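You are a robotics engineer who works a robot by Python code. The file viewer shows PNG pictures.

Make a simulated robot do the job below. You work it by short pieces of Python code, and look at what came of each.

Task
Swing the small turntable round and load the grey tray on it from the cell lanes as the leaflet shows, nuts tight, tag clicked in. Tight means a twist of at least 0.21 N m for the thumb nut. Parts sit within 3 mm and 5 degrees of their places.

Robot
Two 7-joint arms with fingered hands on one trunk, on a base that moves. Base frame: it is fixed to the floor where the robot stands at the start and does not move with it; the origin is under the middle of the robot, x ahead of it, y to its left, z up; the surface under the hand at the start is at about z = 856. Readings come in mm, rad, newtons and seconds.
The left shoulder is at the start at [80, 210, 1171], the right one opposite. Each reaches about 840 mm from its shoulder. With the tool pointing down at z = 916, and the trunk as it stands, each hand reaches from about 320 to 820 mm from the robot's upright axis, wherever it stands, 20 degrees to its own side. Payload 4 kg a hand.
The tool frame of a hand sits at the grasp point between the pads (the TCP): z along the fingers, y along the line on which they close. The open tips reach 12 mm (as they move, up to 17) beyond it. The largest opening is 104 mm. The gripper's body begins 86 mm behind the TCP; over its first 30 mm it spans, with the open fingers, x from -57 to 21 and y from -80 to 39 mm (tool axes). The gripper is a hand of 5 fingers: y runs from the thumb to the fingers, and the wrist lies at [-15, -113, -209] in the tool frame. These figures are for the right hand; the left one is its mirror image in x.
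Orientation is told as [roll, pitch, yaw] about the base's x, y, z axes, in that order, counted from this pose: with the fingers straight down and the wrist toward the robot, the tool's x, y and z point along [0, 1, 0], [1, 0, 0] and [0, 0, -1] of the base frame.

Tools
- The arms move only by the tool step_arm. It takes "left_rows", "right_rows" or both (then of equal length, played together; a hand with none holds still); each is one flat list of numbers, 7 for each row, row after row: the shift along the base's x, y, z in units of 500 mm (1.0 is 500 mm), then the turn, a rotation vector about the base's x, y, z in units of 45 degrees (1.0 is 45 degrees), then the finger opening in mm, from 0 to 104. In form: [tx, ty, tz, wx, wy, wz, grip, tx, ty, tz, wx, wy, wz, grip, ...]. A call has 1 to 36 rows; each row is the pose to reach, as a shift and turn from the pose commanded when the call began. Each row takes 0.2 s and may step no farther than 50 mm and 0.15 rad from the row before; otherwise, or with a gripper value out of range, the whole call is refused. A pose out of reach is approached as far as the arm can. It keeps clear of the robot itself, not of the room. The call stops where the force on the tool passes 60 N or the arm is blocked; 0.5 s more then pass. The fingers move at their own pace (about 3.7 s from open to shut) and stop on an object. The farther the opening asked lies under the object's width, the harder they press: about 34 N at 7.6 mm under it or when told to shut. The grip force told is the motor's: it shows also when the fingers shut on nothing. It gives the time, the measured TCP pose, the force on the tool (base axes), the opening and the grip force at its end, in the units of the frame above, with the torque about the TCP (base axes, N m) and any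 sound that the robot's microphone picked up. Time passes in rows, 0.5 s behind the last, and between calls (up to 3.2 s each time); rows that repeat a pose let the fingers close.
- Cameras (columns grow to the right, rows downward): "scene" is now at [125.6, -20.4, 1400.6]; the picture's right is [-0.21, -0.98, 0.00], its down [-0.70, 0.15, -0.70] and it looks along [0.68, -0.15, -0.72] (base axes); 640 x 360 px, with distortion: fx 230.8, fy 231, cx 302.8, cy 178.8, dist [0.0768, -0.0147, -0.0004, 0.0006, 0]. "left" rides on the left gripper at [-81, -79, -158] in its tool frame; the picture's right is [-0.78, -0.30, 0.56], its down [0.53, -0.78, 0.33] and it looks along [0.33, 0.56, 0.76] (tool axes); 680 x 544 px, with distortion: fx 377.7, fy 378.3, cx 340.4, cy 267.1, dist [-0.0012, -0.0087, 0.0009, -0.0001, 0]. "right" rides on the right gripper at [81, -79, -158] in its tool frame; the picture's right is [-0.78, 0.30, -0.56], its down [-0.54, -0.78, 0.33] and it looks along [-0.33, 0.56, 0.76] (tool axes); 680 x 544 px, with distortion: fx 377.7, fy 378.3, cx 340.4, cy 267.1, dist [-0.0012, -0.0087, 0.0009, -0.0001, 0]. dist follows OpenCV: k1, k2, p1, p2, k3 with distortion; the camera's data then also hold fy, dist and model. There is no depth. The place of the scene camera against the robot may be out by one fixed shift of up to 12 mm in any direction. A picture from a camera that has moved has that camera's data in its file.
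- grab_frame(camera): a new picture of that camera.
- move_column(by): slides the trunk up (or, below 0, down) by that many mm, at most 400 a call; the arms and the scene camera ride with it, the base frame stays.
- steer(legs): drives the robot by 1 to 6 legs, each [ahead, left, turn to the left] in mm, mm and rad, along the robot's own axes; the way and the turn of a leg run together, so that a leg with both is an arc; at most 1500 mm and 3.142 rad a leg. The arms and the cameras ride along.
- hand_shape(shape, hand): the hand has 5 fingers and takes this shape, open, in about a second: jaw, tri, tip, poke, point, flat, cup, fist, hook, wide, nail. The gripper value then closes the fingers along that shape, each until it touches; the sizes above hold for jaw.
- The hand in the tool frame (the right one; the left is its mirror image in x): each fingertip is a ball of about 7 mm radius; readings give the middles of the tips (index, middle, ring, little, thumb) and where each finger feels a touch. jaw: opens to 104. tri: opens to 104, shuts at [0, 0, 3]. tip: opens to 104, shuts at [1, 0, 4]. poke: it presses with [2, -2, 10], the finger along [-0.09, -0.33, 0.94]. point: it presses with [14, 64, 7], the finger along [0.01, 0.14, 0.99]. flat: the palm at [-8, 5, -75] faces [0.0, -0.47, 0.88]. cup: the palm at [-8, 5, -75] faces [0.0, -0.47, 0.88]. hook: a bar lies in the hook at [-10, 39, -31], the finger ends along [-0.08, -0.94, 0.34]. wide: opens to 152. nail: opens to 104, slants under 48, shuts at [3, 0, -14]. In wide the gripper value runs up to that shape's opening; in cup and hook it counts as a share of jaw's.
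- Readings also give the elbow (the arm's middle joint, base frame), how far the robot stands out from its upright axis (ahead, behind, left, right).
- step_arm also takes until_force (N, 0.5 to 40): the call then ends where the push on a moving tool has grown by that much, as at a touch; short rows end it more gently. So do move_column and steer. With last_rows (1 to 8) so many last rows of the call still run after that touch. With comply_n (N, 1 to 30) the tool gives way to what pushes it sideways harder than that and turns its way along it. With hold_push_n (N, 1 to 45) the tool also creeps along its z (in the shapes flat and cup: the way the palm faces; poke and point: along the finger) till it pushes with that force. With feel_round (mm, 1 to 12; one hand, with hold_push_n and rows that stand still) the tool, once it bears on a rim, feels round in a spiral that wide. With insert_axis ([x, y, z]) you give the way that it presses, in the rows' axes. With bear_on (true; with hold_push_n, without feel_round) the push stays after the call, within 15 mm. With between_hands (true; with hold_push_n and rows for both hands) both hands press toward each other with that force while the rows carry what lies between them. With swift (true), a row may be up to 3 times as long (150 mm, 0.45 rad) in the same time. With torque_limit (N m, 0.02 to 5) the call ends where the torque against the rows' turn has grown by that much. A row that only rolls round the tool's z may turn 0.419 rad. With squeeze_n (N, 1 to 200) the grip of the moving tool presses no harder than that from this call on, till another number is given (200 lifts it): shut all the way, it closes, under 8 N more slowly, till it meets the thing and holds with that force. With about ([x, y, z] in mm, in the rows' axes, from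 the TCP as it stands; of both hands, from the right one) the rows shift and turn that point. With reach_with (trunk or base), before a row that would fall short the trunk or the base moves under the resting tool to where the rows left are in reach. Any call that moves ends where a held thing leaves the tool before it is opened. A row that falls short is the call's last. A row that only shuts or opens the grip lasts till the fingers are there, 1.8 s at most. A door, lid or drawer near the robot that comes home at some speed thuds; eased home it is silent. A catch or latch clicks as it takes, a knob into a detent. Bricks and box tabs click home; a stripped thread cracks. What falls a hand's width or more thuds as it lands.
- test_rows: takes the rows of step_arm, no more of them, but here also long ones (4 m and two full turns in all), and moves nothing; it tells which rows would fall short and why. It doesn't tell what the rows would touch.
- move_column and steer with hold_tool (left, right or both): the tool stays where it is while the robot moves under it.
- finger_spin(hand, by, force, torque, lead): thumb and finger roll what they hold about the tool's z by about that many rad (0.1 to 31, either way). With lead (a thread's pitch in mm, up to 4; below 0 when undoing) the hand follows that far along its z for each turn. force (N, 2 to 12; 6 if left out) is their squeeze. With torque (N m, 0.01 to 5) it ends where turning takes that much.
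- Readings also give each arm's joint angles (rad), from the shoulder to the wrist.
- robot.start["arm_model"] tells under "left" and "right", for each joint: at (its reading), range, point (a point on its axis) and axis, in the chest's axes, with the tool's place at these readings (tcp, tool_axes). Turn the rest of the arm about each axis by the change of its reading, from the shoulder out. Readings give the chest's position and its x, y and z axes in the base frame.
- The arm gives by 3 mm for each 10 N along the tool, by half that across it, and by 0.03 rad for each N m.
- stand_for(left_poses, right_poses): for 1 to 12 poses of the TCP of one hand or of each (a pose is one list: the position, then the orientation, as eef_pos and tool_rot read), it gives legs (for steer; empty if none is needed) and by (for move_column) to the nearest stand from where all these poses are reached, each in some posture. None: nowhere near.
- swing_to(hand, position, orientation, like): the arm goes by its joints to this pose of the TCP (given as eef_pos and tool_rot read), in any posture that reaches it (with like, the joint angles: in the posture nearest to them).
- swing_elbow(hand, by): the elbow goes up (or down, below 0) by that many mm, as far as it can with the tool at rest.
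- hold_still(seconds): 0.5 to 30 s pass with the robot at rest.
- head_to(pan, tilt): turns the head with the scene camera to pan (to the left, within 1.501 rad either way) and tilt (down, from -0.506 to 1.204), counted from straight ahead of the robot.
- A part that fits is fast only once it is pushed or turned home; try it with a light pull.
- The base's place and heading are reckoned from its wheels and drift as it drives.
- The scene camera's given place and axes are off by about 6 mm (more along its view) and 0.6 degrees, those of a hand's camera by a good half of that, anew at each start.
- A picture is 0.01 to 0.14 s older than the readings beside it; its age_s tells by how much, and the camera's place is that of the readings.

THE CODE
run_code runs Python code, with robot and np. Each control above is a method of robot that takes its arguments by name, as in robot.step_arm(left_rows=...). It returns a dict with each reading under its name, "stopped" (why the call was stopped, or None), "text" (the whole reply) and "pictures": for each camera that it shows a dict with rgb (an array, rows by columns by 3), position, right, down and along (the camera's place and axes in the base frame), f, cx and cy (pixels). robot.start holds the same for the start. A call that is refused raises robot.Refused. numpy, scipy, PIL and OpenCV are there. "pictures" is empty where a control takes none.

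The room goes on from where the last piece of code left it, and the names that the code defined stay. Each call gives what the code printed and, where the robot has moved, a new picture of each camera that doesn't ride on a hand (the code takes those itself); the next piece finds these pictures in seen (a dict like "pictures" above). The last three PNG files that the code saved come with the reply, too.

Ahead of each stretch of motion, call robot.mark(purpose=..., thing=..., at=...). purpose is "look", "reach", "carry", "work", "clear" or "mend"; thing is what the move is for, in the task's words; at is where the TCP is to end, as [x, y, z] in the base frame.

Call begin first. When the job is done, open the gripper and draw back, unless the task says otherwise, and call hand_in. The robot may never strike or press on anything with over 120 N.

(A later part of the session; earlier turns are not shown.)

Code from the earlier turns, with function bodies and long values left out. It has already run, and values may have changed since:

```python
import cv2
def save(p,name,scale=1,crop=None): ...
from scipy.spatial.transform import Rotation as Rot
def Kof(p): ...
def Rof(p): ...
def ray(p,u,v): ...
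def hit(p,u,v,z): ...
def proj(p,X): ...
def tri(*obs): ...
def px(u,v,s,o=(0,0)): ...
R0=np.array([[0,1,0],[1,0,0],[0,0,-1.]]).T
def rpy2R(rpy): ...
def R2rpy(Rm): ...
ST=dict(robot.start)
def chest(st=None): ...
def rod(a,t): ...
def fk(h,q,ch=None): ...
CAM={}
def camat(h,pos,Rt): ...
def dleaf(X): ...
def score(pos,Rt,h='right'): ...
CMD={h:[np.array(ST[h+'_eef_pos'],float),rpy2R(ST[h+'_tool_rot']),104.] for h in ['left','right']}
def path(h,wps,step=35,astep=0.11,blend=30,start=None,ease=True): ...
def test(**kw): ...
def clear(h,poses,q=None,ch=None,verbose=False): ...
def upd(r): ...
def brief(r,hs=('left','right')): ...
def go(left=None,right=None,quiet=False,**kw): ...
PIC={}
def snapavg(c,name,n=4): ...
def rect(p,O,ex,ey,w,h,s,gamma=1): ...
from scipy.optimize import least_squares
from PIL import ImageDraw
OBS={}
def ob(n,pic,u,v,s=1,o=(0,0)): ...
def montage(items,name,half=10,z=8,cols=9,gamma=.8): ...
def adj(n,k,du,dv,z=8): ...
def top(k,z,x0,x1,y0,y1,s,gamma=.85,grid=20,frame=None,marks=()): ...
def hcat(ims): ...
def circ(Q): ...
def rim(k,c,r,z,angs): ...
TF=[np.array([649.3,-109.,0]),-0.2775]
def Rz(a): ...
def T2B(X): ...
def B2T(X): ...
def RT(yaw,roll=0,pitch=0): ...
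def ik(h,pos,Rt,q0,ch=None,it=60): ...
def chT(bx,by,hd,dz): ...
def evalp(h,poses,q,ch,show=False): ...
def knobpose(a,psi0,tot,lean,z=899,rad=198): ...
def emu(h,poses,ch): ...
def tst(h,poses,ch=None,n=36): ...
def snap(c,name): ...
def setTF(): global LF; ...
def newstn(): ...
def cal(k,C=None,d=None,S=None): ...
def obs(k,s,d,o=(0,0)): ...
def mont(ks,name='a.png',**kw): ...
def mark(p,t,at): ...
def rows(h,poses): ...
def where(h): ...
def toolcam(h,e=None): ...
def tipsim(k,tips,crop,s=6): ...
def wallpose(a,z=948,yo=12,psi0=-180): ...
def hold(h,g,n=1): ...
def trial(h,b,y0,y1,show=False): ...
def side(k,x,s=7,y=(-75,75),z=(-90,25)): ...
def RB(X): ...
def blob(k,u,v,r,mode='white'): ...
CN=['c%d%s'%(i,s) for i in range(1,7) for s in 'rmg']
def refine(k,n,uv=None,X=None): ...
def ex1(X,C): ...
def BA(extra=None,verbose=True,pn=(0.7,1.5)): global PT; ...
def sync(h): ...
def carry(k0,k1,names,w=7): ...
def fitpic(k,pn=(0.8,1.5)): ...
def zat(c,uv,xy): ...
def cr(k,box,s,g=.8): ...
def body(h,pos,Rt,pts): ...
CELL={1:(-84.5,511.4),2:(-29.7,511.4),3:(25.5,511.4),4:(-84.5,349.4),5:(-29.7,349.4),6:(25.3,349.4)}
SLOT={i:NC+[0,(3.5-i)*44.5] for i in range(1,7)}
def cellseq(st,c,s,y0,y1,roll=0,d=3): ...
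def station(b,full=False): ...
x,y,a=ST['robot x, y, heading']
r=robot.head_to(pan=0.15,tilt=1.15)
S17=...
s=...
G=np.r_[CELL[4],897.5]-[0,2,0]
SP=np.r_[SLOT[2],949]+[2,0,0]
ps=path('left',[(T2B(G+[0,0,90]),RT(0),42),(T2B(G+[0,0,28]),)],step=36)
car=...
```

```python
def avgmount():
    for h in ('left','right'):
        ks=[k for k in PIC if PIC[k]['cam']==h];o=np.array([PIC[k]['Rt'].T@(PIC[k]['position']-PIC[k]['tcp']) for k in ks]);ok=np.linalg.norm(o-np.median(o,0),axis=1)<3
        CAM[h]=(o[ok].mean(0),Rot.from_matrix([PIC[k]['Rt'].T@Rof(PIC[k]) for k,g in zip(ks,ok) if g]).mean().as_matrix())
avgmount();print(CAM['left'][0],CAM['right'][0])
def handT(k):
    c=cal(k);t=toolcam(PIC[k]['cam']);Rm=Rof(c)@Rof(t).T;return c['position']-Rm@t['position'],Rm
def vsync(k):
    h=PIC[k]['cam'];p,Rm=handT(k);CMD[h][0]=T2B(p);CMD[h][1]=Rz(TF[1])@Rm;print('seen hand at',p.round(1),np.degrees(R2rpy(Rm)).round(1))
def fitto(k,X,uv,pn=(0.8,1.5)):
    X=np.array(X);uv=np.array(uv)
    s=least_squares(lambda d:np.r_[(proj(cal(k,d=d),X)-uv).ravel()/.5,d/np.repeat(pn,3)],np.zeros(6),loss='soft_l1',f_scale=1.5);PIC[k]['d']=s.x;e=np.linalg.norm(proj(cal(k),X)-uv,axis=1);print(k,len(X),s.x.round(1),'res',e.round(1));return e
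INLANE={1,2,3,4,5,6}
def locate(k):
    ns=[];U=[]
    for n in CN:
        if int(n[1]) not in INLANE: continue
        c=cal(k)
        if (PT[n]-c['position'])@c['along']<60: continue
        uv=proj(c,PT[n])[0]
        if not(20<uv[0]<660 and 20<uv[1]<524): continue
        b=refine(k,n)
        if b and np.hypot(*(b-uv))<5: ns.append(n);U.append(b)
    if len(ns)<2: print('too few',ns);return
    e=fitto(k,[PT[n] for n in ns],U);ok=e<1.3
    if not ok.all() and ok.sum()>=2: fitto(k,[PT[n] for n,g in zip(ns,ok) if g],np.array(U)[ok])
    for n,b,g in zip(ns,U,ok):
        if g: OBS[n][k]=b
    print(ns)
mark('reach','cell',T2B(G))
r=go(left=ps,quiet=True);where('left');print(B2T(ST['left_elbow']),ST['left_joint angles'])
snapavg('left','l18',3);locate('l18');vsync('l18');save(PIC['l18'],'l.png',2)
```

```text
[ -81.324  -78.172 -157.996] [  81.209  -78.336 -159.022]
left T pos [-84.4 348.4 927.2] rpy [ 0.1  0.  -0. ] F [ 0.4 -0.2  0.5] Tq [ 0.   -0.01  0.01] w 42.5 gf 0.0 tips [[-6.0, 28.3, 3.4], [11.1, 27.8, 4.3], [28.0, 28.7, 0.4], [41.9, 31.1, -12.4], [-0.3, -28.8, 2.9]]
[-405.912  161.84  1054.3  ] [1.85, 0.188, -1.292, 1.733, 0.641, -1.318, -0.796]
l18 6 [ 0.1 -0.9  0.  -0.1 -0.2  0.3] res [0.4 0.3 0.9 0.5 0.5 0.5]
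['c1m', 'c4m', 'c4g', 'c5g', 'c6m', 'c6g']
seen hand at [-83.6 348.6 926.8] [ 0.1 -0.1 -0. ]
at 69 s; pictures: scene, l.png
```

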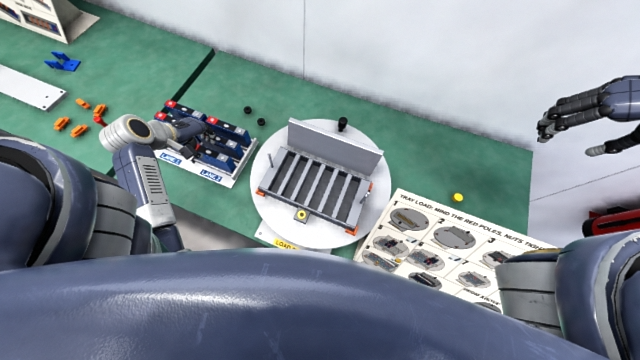

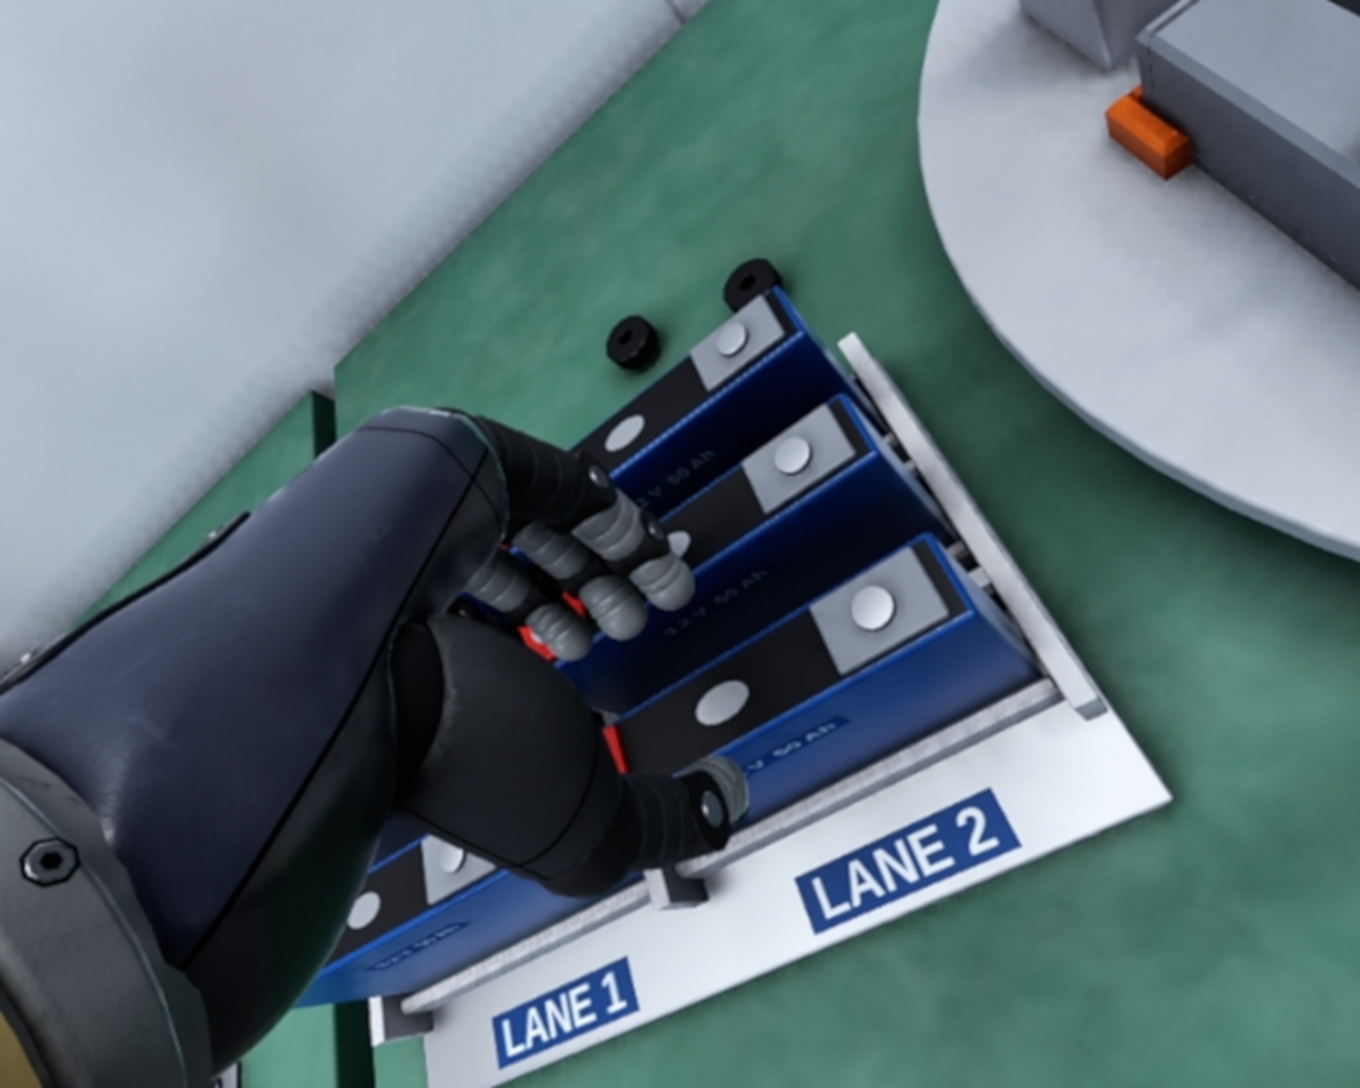

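```python
G[2]=896
ps=path('left',[(T2B(G),RT(0),37)],step=12)
r=go(left=ps+[(ps[-1][0],ps[-1][1],0)]*2,squeeze_n=30,quiet=True);where('left');print(ST.get('left_touch'))
snapavg('left','l19',2)
mark('carry','cell',T2B(SP))
p,Rm,_=CMD['left']
r=go(left=[(p+[0,0,z],Rm,0) for z in (3,9,18,28,34)],quiet=True);where('left');print(ST.get('left_touch'),ST['left_joint angles'])
snapavg('left','l20',2)
save(PIC['l19'],'a.png',2);save(PIC['l20'],'l.png',2)
```

```text
left T pos [-85.4 346.5 895.9] rpy [-0.1 -0.1 -0.1] F [0.2 0.5 0.1] Tq [-0.03 -0.05 -0.16] w 20.8 gf 30.1 tips [[-4.9, 17.9, 4.8], [12.1, 17.8, 4.2], [26.6, 17.7, -1.0], [43.6, 14.3, -11.3], [0.4, -18.1, 2.7]]
[[-5.3, 14.2, 4.5], [11.4, 13.2, 3.5], [27.4, 13.2, 0.3], None, [0.4, -12.7, 2.1]]
left T pos [-86.9 347.5 929. ] rpy [0.  0.1 0.2] F [ 0.5 -0.2 -7.7] Tq [-0.03 -0.01 -0.01] w 18.7 gf 30.1 tips [[-6.3, 18.3, 3.9], [12.5, 17.1, 4.3], [27.1, 16.5, -0.3], [43.6, 14.3, -11.3], [-1.8, -17.4, 2.0]]
[[-5.9, 14.2, 5.0], [11.3, 12.9, 4.9], [26.7, 11.6, -0.1], None, [-1.4, -13.3, 1.3]] [1.639, 0.101, -1.005, 1.751, 0.581, -1.379, -0.867]
at 74 s; pictures: scene, a.png, l.png
```

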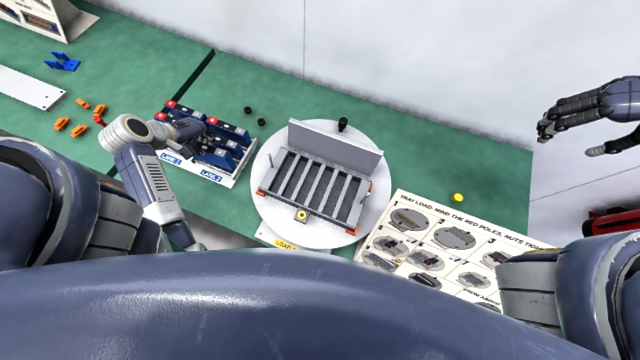

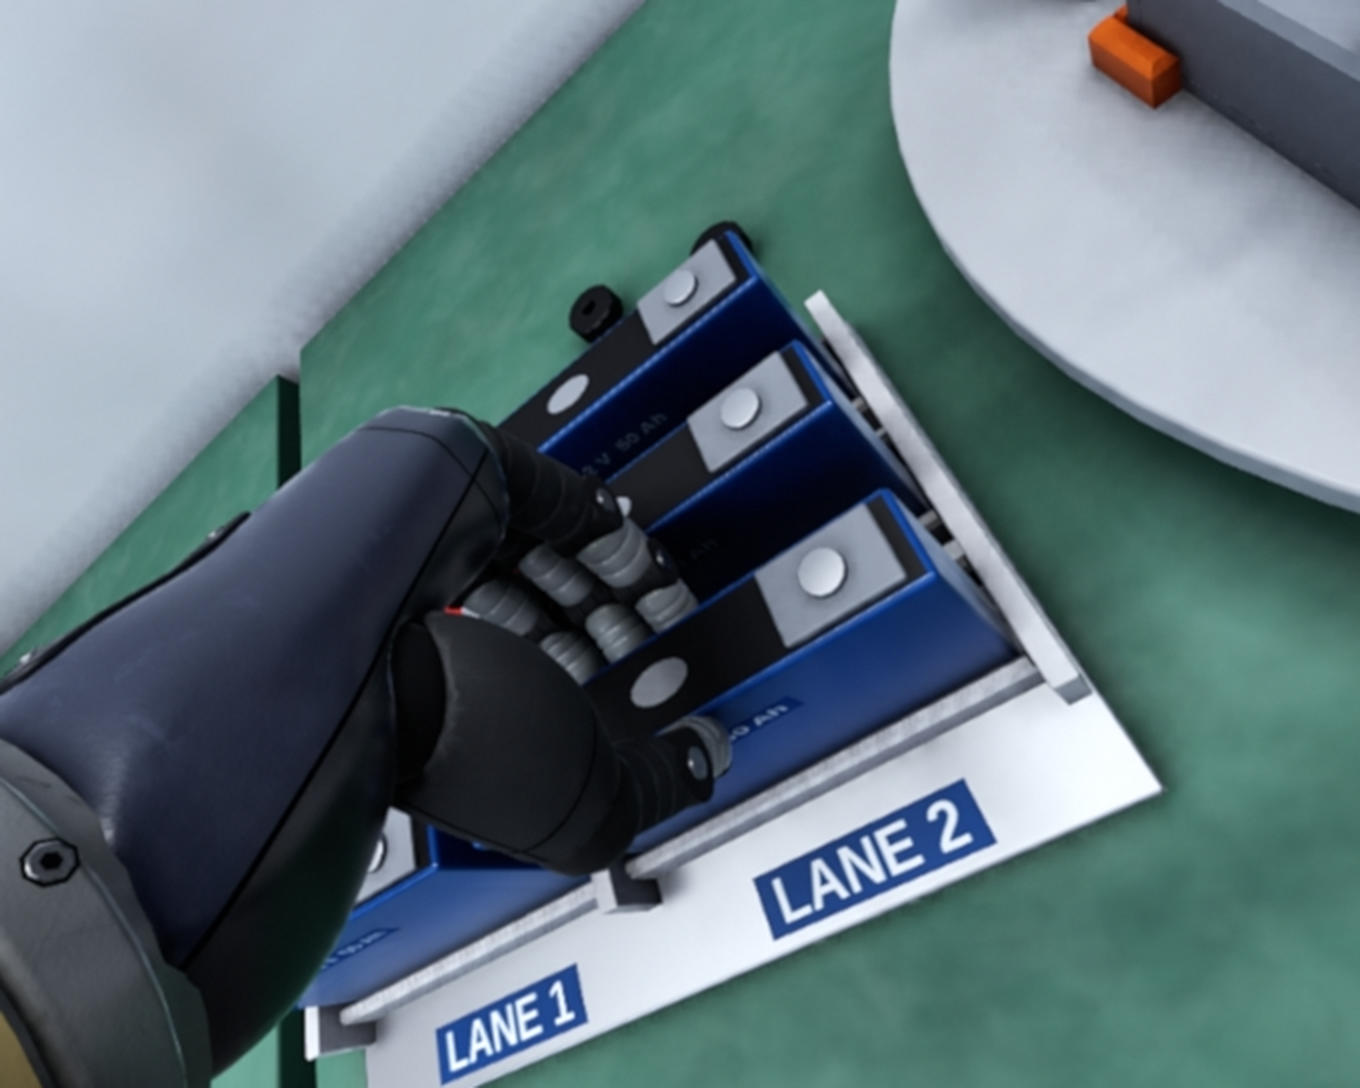

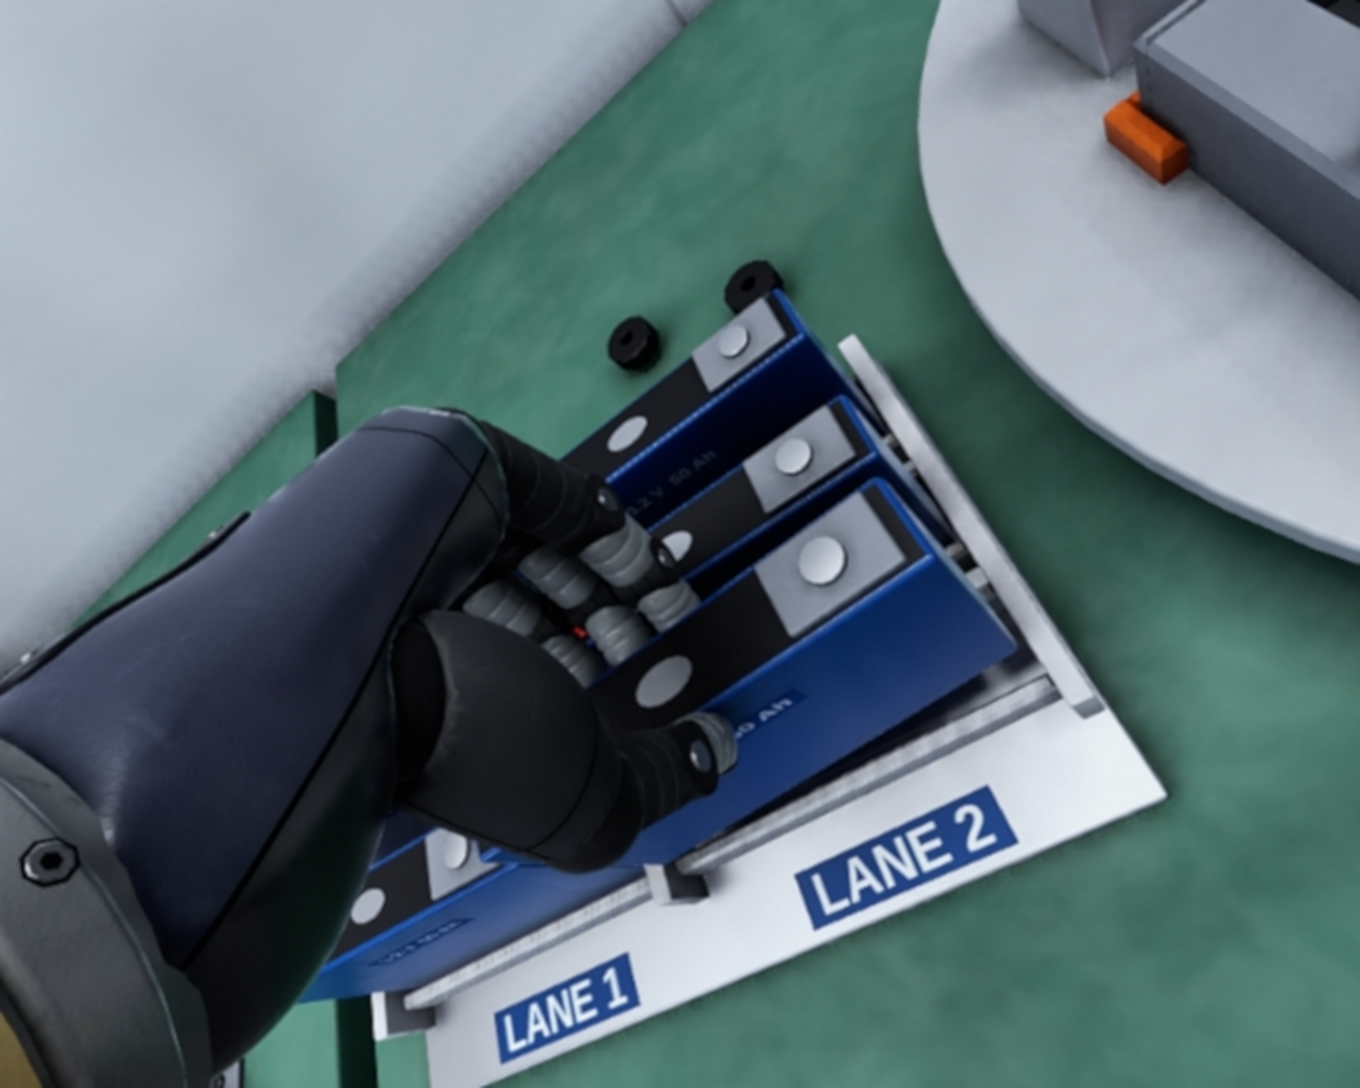

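```python
INLANE.discard(4)
polyL=np.array([(0,680),(245,500),(385,396),(475,400),(605,470),(688,542),(712,608),(625,680),(608,690),(628,728),(715,698),(752,750),(722,810),(645,840),(603,886),(500,862),(405,825),(358,935),(298,1015),(225,1088),(0,1088)])//2
maskL=np.zeros((544,680),np.uint8);cv2.fillPoly(maskL,[polyL.astype(np.int32)],1)
def edgefit(c,segs,R,t,prior,mask=None,blobs=(),rng=(7,4,2.5,2),ds=3,minc=6):
    im=cv2.GaussianBlur((c['rgb'].astype(np.float32)/255)**.7*255,(0,0),.5)
    A=[];D=[];SG=[]
    for sgm in segs:
        a,b=np.array(sgm[0],float),np.array(sgm[1],float);n=max(2,int(np.linalg.norm(b-a)/ds))
        for s in (np.arange(n)+.5)/n: A.append(a+s*(b-a));D.append((b-a)/np.linalg.norm(b-a));SG.append(sgm[2] if len(sgm)>2 else (0,0,0))
    A,D,SG=np.array(A),np.array(D),np.array(SG,float);x=np.zeros(6)
    def tf(X,x): return (np.atleast_2d(X)@cv2.Rodrigues(np.radians(x[3:]))[0].T+x[:3])@R.T+t
    for w in rng:
        u=proj(c,tf(A,x));d=proj(c,tf(A+D,x))-u;n=np.c_[-d[:,1],d[:,0]];n/=np.linalg.norm(n,axis=1)[:,None];sg=np.sign(((proj(c,tf(A+SG,x))-u)*n).sum(1))
        ok=(u[:,0]>w+2)&(u[:,0]<im.shape[1]-w-3)&(u[:,1]>w+2)&(u[:,1]<im.shape[0]-w-3)&((tf(A,x)-c['position'])@c['along']>40)
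        if mask is not None: ii=np.clip(u,0,[im.shape[1]-1,im.shape[0]-1]).astype(int);ok&=mask[ii[:,1],ii[:,0]]==0
        s=np.arange(-w-.6,w+.61,.2);q=(u[:,None]+s[None,:,None]*n[:,None]).astype(np.float32);v=cv2.remap(im,q[...,0],q[...,1],cv2.INTER_CUBIC)
        gv=v[:,6:]-v[:,:-6];g=np.where(sg[:,None]!=0,gv.mean(2)*sg[:,None]*1.7,np.linalg.norm(gv,axis=2));j=g.argmax(1);ok&=(g.max(1)>minc)&(j>0)&(j<g.shape[1]-1);m=u+s[j+3][:,None]*n
        def f(x):
            o=[((proj(c,tf(A[ok],x))-m[ok])*n[ok]).sum(1)/.6,x/np.repeat(prior,3) if len(prior)==2 else x/prior]
            for X,uv in blobs: o.append((proj(c,tf(np.array(X,float),x))[0]-uv)/.25)
            return np.concatenate(o)
        x=least_squares(f,x,loss='cauchy' if w<5 else 'soft_l1',f_scale=1.2).x
    e=((proj(c,tf(A[ok],x))-m[ok])*n[ok]).sum(1)
    return R@cv2.Rodrigues(np.radians(x[3:]))[0],t+R@x[:3],dict(x=x,n=int(ok.sum()),med=float(np.median(np.abs(e))),uv=proj(c,tf(A,x))[ok],m=m[ok])
def overlay(k,infos,name,s=2,crop=None,pts=()):
    crop=crop or (0,0,PIC[k]['rgb'].shape[1],PIC[k]['rgb'].shape[0]);im=cr(k,crop,s,.85);dr=ImageDraw.Draw(im)
    for inf,col in zip(infos,[(255,255,0),(255,0,255),(0,255,255)]):
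        for u,v in (inf['uv']-crop[:2]+.5)*s-.5: dr.ellipse([u-1,v-1,u+1,v+1],fill=col)
    for uv in pts:
        u,v=(np.array(uv)-crop[:2]+.5)*s-.5;dr.ellipse([u-3,v-3,u+3,v+3],outline=(255,0,0))
    if name: im.save(name)
    return im
def cellsegs(e):
    # e=+1: grey end toward the camera (hand yaw 0 in the lane); model is given for that, turned for e=-1
    z=.4
    return [((-11,-36,z),(11,-36,z),(0,-1,0)),((-11,-68.3,z),(11,-68.3,z),(0,1,0)),((11,-38,z),(11,-66,z),(-1,0,0)),((-11,-38,z),(-11,-66,z),(1,0,0)),((-12.8,-73.4,-8),(-12.8,-73.4,-87)),((-12.8,-70,-90.6),(-12.8,70,-90.6))]
def inhand(k,R=None,t=None):
    c=toolcam('left');c['rgb']=PIC[k]['rgb'];R=R0.T if R is None else R;t=np.array([2,0,-5.]) if t is None else t;bl=[]
    for X,rr in (((0,0,.3),7.5),((0,-52,3.6),6)):
        Xc=R@X+t;uv=proj(c,Xc)[0];b=blob(k,*uv,c['f']*rr/((Xc-c['position'])@c['along']))
        if b: bl.append((X,np.array(b)))
    s=least_squares(lambda x:np.concatenate([(proj(c,R@(cv2.Rodrigues(np.radians(x[3:]))[0]@X+x[:3])+t)[0]-uv)/.3 for X,uv in bl]+[x/[1.5,2,1,1,1,2]]),np.zeros(6)).x
    t=t+R@s[:3];R=R@cv2.Rodrigues(np.radians(s[3:]))[0]
    R,t,inf=edgefit(c,cellsegs(1),R,t,np.array([2,2,1.5,3,3,3.]),maskL,bl,rng=(6,4,2.5,2),ds=2.5)
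    print(k,'cell in tool',t.round(1),'rpy',Rot.from_matrix(R0@R).as_euler('xyz',degrees=True).round(1),len(bl),inf['n'],round(inf['med'],2),[(proj(c,R@X+t)[0]-uv).round(1) for X,uv in bl]);return R,t,inf
a=inhand('l19');b=inhand('l20')
hcat([overlay('l19',[a[2]],None,3,(220,220,550,480)),overlay('l20',[b[2]],None,3,(220,220,550,480))]).save('a.png')
locate('l19');print(handT('l19')[0],handT('l19')[0]+handT('l19')[1]@a[1])
```

```text
l19 cell in tool [ 1.5  0.6 -4.6] rpy [-2.2 -0.7 -0.5] 2 118 0.16 [array([-0.7, -1.2]), array([-3.3, -1.4])]
l20 cell in tool [ 0.6 -0.1 -4.7] rpy [-0.8  0.5  3.7] 2 111 0.27 [array([-1.4, -0.3]), array([-3.2, -1.3])]
l19 3 [-1.4 -0.6  0.3  0.4 -0.7  0.3] res [0.4 0.8 0.8]
['c5g', 'c6m', 'c6g']
[-85.383 347.723 897.325] [-84.818 349.226 901.972]
at 74 s; pictures: a.png
```

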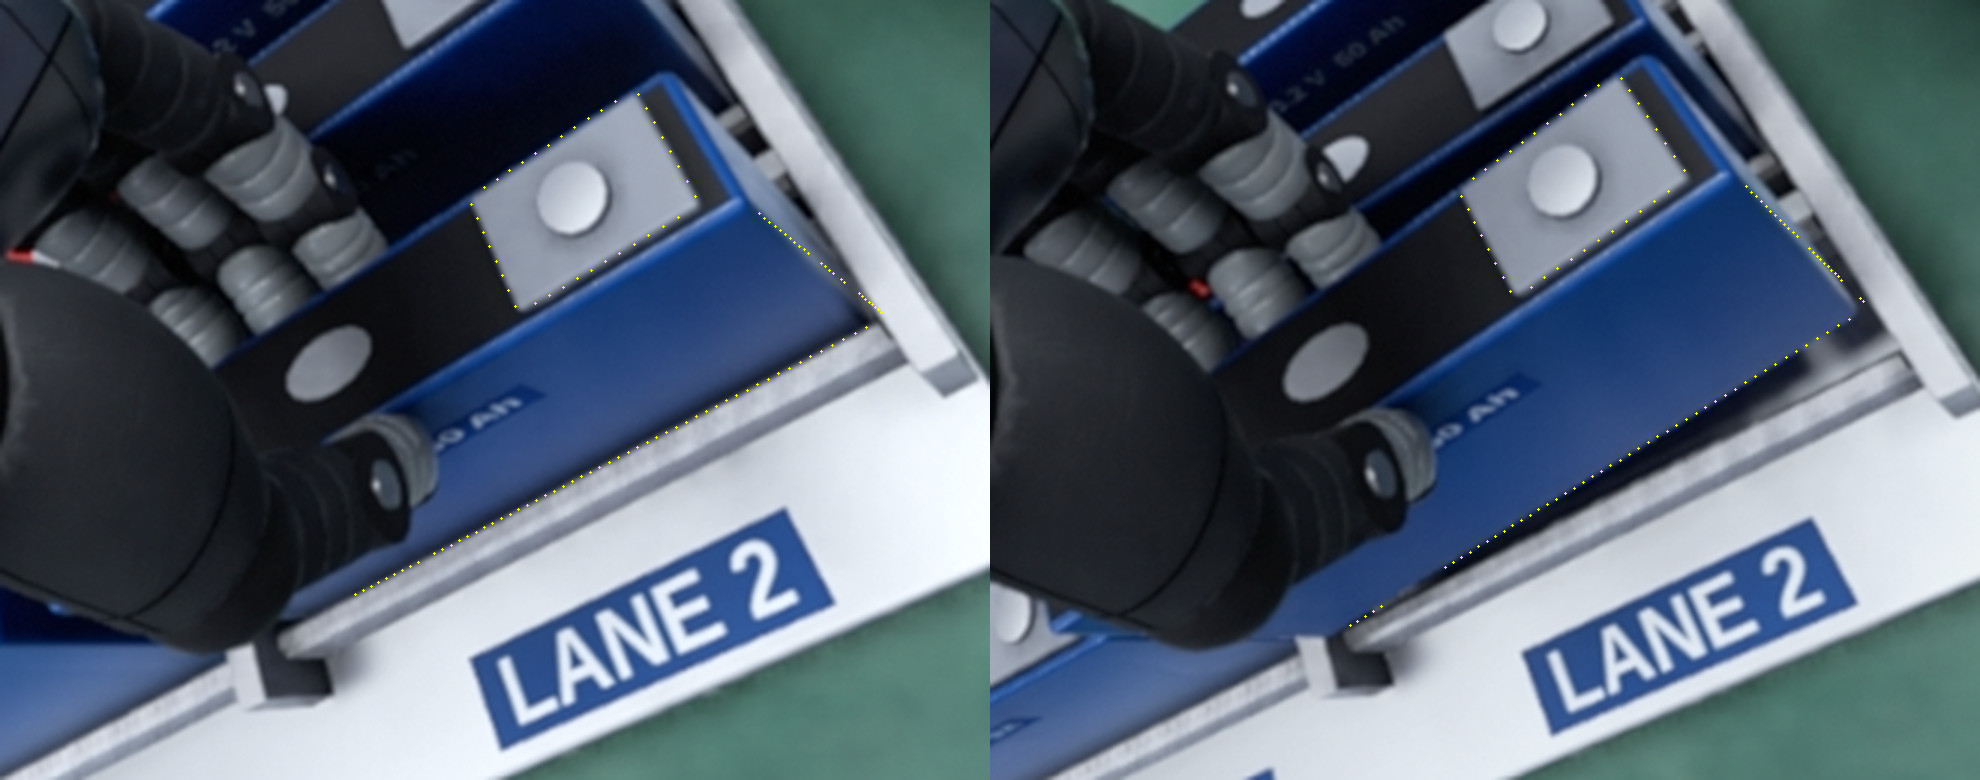

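```python
o=np.array([-84.5,349.4,901.6])
for a,b in zip([(808,606),(911,547),(949,616),(842,675)],[(1055,706),(1126,690),(1144,737),(1069,753)]):
    print(tri((cal('l18'),*px(*a,2)),(cal('l17'),*px(*b,2)))[0]-o,hit(cal('l18'),*px(*a,2),902)-o)
for n in ('c4m','c4g','c6m','c6g'): print(n,tri(*[(cal(k),*uv) for k,uv in OBS[n].items() if k[0]=='l'])[0]-o,hit(cal('l18'),*OBS[n]['l18'],902 if n[2]=='m' else 905)-o)
hcat([top('l18',902,-110,-60,265,365,9,grid=5),top('l19',902,-110,-60,265,365,9,grid=5)]).save('a.png')
```

```text
[ 10.769 -36.145   2.517] [ 11.763 -35.443   0.4  ]
[ 13.22  -67.371  -4.336] [ 10.852 -67.653   0.4  ]
[ -9.669 -67.772  -1.007] [-10.47  -67.076   0.4  ]
[-11.625 -36.666   3.837] [-10.224 -35.853   0.4  ]
c4m [ 0.13  -0.346  0.429] [ 0.073 -0.176  0.4  ]
c4g [ -0.118 -51.934   4.237] [ -0.17  -52.059   3.4  ]
c6m [110.068  -0.202  -0.198] [109.478  -0.335   0.4  ]
c6g [109.38  -52.111   4.43 ] [110.65  -51.771   3.4  ]
at 74 s; pictures: a.png
```

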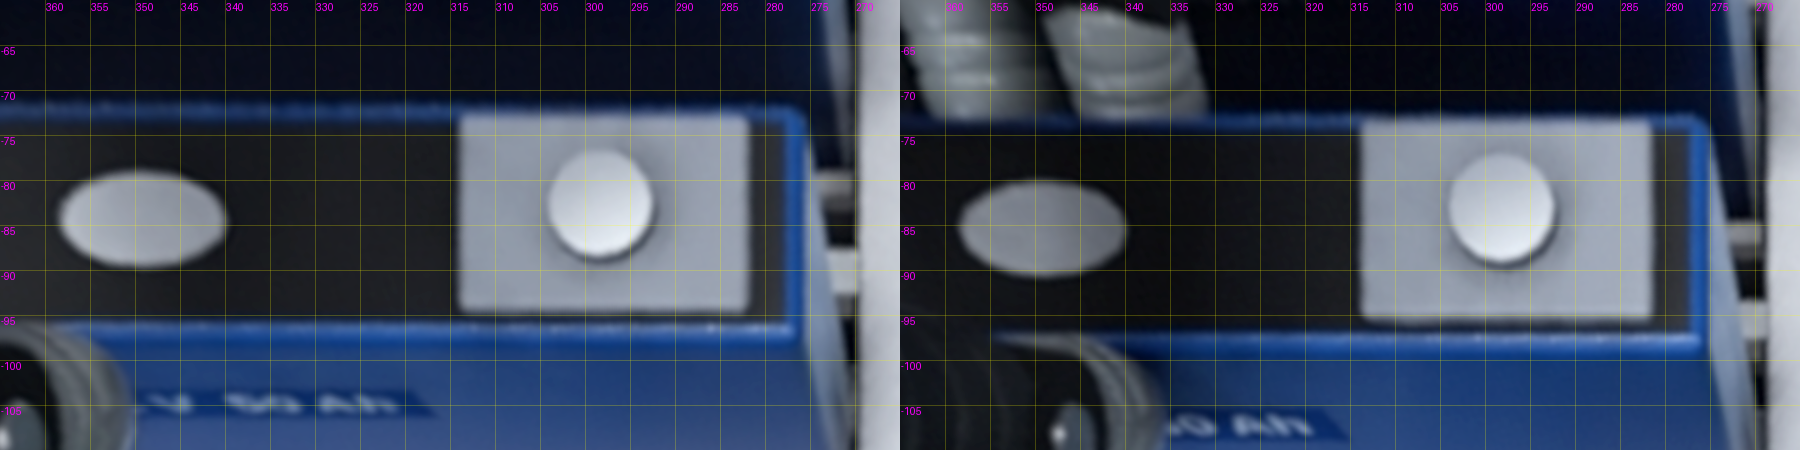

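```python
def cellsegs(e):
    z=2.2
    return [((-10,-36,z),(10,-36,z),(0,-1,0)),((-10,-68,z-.5),(10,-68,z-.5),(0,1,0)),((11,-38,z),(11,-66,z),(-1,0,0)),((-11,-38,z-.3),(-11,-66,z-.3),(1,0,0)),((e*12,-73.8,-12),(e*12,-73.8,-87)),((-12.8,-70,-90.6),(-12.8,70,-90.6))]
def inhand(k,R=None,t=None,red=False):
    c=toolcam('left');c['rgb']=PIC[k]['rgb'];R=R0.T if R is None else R;t=np.array([1,0,-4.5]) if t is None else t;bl=[]
    for X,rr in (((0,0,.4),7.5),((0,-52,4.2),6)):
        Xc=R@X+t;uv=proj(c,Xc)[0];b=blob(k,*uv,c['f']*rr/((Xc-c['position'])@c['along']))
        if b: bl.append((X,np.array(b)))
    s=least_squares(lambda x:np.concatenate([(proj(c,R@(cv2.Rodrigues(np.radians(x[3:]))[0]@X+x[:3])+t)[0]-uv)/.3 for X,uv in bl]+[x/[1.5,2,1,1,1,2]]),np.zeros(6)).x
    t=t+R@s[:3];R=R@cv2.Rodrigues(np.radians(s[3:]))[0];e=1 if (R.T@(c['position']-t))[1]<-74 else -1
    R,t,inf=edgefit(c,cellsegs(e),R,t,np.array([2,2,1.5,3,3,3.]),maskL,bl,rng=(6,4,2.5,2),ds=2.5)
    print(k,'cell in tool',t.round(1),'rpy',Rot.from_matrix(R0@R).as_euler('xyz',degrees=True).round(1),len(bl),inf['n'],round(inf['med'],2),[(proj(c,R@X+t)[0]-uv).round(1) for X,uv in bl]);return R,t,inf
IH=inhand('l20')
def tcpfor(IH,Xtop,yaw):
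    Rm=Rz(np.radians(yaw))@IH[0].T;return T2B(np.array(Xtop)-Rm@IH[1]),Rz(TF[1])@Rm
sync('left')
H=tcpfor(IH,[*SLOT[2],1008],90)
ps=path('left',[(T2B(G+[0,-4,150]),),(T2B([-62,215,1100]),RT(48)),(H[0]+[0,0,88],H[1]),(H[0],None,None,26)],step=34,astep=.12,blend=40)
print(len(ps),tst('left',ps+[tcpfor(IH,[*SLOT[2],952],90)]))
print(np.array([B2T(p[0]) for p in ps]).round().T)
```

```text
l20 cell in tool [ 0.3 -0.4 -4.4] rpy [0.7 0.2 4. ] 2 118 0.2 [array([-0.7, -0.1]), array([-1.6, -1. ])]
21 every row is in reach
[[ -87.  -86.  -85.  -83.  -81.  -78.  -75.  -72.  -69.  -66.  -63.  -60.  -58.  -55.  -53.  -51.  -49.  -48.  -48.  -48.  -48.]
 [ 347.  346.  344.  336.  324.  309.  291.  273.  255.  238.  219.  195.  169.  143.  116.   91.   73.   65.   63.   63.   63.]
 [ 945.  978. 1011. 1038. 1051. 1060. 1068. 1075. 1083. 1090. 1095. 1098. 1097. 1096. 1095. 1092. 1082. 1065. 1041. 1016. 1004.]]
at 74 s; pictures: scene
```

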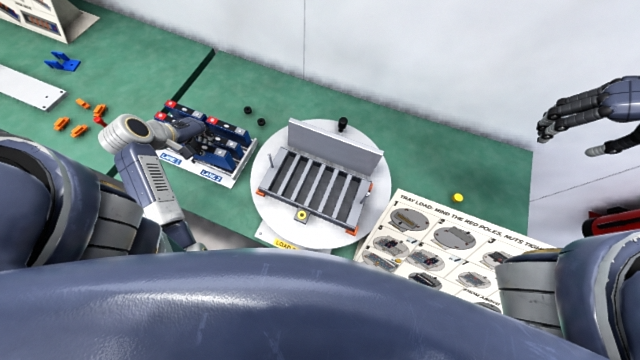

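```python
r=go(left=ps,quiet=True);where('left');print(B2T(ST['left_elbow']),ST['left_joint angles'])
for c,n in (('scene','s21'),('left','l21'),('right','r21')): snapavg(c,n,3)
IH=inhand('l21',IH[0],IH[1])
overlay('l21',[IH[2]],'l.png',2);save(PIC['r21'],'r.png',4,(100,0,380,230))
```

```text
left T pos [ -48.1   64.6 1005.2] rpy [-0.6 -0.6 85.6] F [ 0.4  0.2 -8.7] Tq [-0.02  0.02  0.03] w 18.1 gf 30.1 tips [[-5.8, 17.5, 3.4], [10.1, 17.9, 4.4], [27.2, 18.7, -0.1], [43.6, 14.3, -11.3], [-0.7, -17.3, 2.5]]
[-350.619  -24.75  1091.6  ] [-1.623, 0.565, 1.101, 1.709, -1.229, -1.873, 1.386]
l21 cell in tool [ 1.7  1.3 -0.1] rpy [-1.1  0.8  0.2] 2 119 0.21 [array([ 3.4, -2.9]), array([0. , 0.2])]
at 80 s; pictures: scene, l.png, r.png
```

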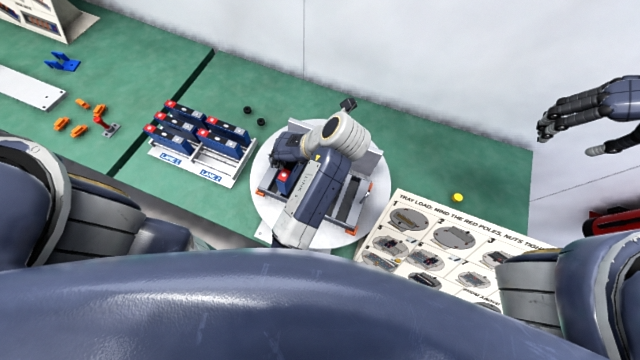

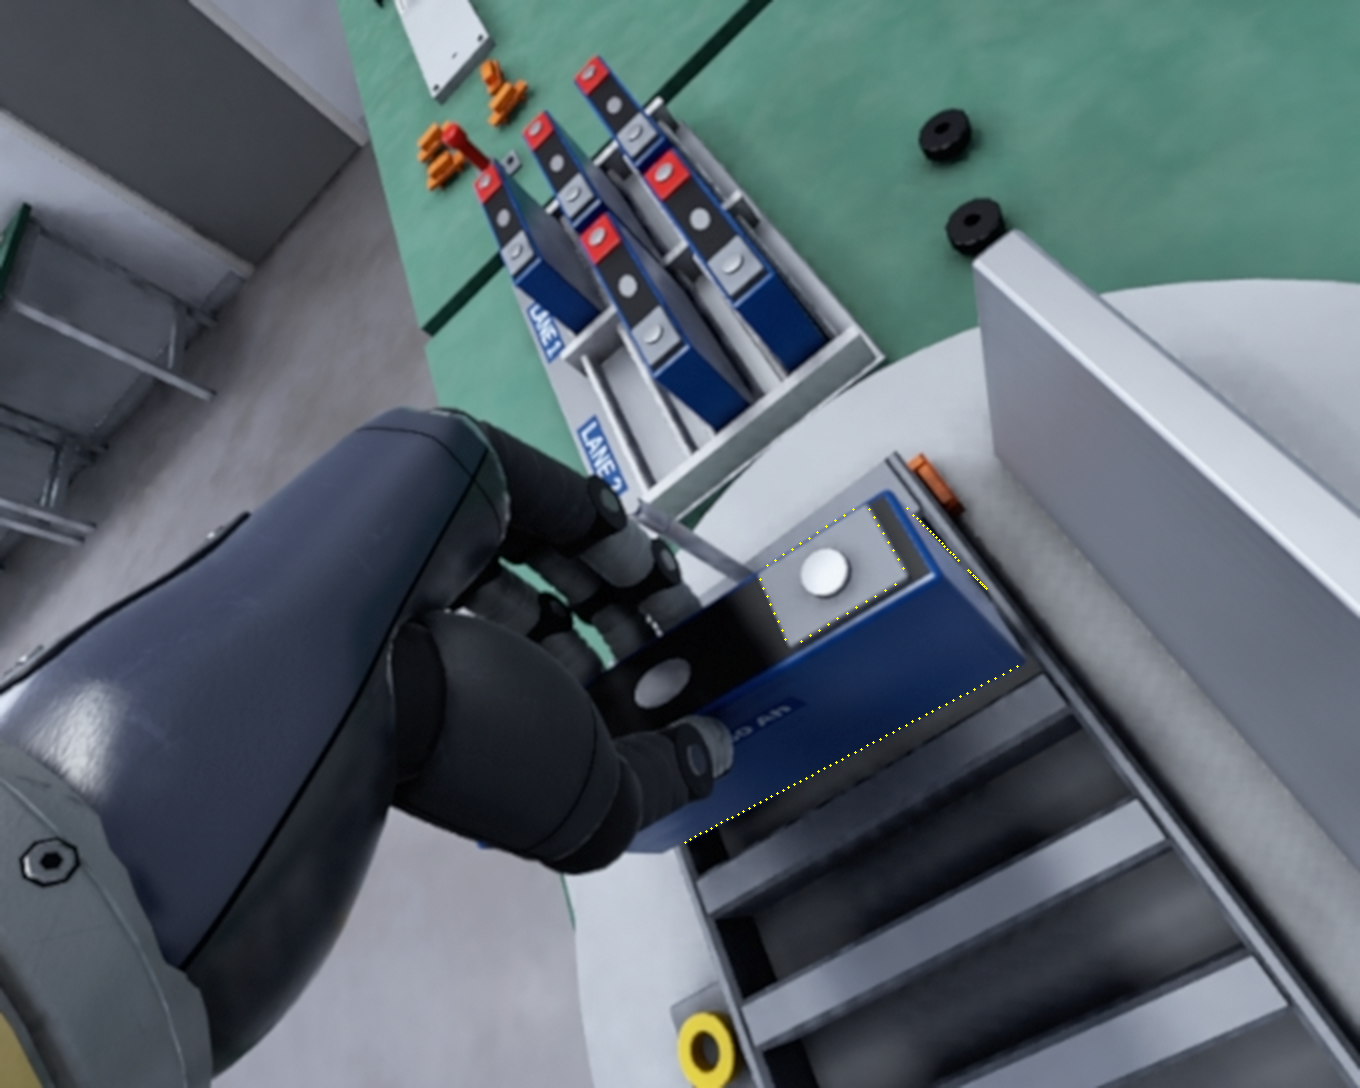

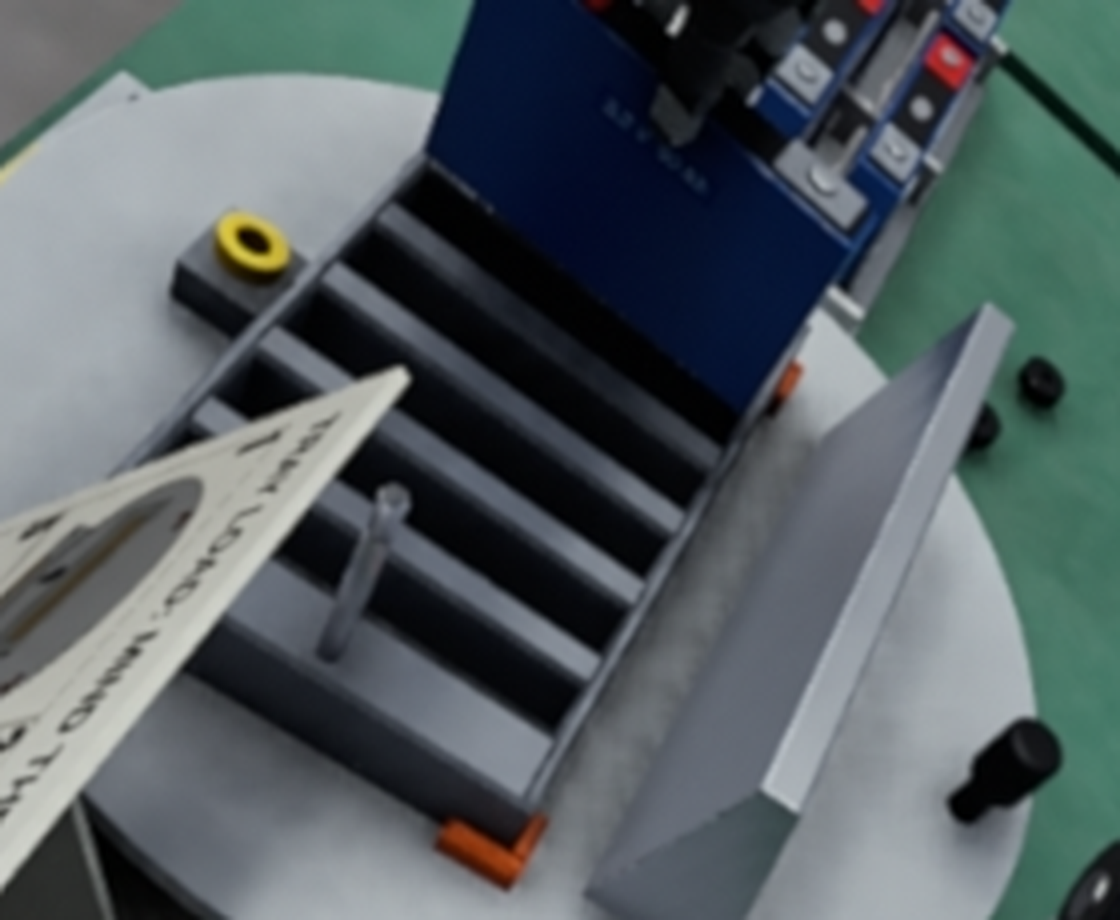

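```python
def ell(cx,cy,z,a,b,n=12,sg=1):
    th=np.linspace(0,2*np.pi,n+1);k=1/np.cos(np.pi/n)**.8;Pn=np.c_[cx+k*a*np.cos(th),cy+k*b*np.sin(th),th*0+z]
    return [(Pn[i],Pn[i+1],sg*(np.array([cx,cy,z])-(Pn[i]+Pn[i+1])/2)*.2) for i in range(n)]
def inhand(k,R=None,t=None,quiet=False):
    c=toolcam('left');c['rgb']=PIC[k]['rgb'];Ri=R0.T if R is None else R;ti=np.array([1,0,-4.5]) if t is None else t;best=None
    for dy in (-2,0,2,4):
        R=Ri@Rz(np.radians(dy));e=1 if (R.T@(c['position']-ti))[1]<-74 else -1
        o=edgefit(c,cellsegs(e)+ell(0,0,.4,5.4,9.3)+ell(0,-52,4.2,5.8,5.8),R,ti,np.array([2,2,1.,3,3,3.]),maskL,(),rng=(6,4,2.5,2),ds=2.5)
        sc=(np.linalg.norm(o[2]['uv']-o[2]['m'],axis=1)<.7).sum()
        if best is None or sc>best[0]: best=(sc,o)
    R,t,inf=best[1];print(k,'cell in tool',t.round(1),'rpy',Rot.from_matrix(R0@R).as_euler('xyz',degrees=True).round(1),best[0],inf['n'],round(inf['med'],2));return R,t,inf
for k in ('l19','l20','l21'): IH=inhand(k)
locate('l21')
top('l21',895,-140,50,-100,160,6,grid=10).save('a.png')
p,Rm=handT('l21');Rc=Rm@IH[0];tc=p+Rm@IH[1];print('hand',p,'cell top',tc,Rot.from_matrix(Rc).as_euler('xyz',degrees=True),'bottom',tc+Rc@[0,0,-91])
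cc=np.array([[x,y,z] for x in (-13,13) for y in (-74,74) for z in (0,-91)])
PIC['r21']['d']=PIC['r17']['d'];carry('r17','r21',['scrR','tag','nut1','SK','lfTL','barL']);fitpic('r21')
overlay('r21',[],'r.png',4,(100,0,380,230),proj(cal('r21'),cc@Rc.T+tc))
```

```text
l19 cell in tool [ 1.6  0.4 -4. ] rpy [-0.1 -0.9  0.1] 167 170 0.19
l20 cell in tool [ 0.5 -0.1 -3.6] rpy [0.5 0.3 4. ] 157 167 0.23
l21 cell in tool [ 1.3  0.3 -2.5] rpy [-0.6  0.5  0.3] 142 168 0.21
l21 15 [-0.2 -0.6 -0.2  0.7  0.2  0.6] res [0.2 0.3 0.9 0.3 0.1 2.  0.7 0.1 1.2 0.3 0.4 0.3 0.4 0.4 0.4]
l21 14 [-0.2 -0.6 -0.2  0.8  0.2  0.6] res [0.2 0.3 0.9 0.4 0.2 0.7 0.1 1.1 0.4 0.4 0.3 0.4 0.4 0.4]
['c1r', 'c1m', 'c1g', 'c2r', 'c2m', 'c2g', 'c3r', 'c3m', 'c3g', 'c5r', 'c5m', 'c5g', 'c6r', 'c6m', 'c6g']
hand [ -47.409   64.154 1005.29 ] cell top [ -48.73    64.517 1007.743] [-1.308 -0.066 85.865] bottom [-46.651  64.472 916.767]
r21 6 [ 0.4  0.3  1.1 -0.3  0.6 -0.7] rms 0.16
at 80 s; pictures: a.png, r.png
```

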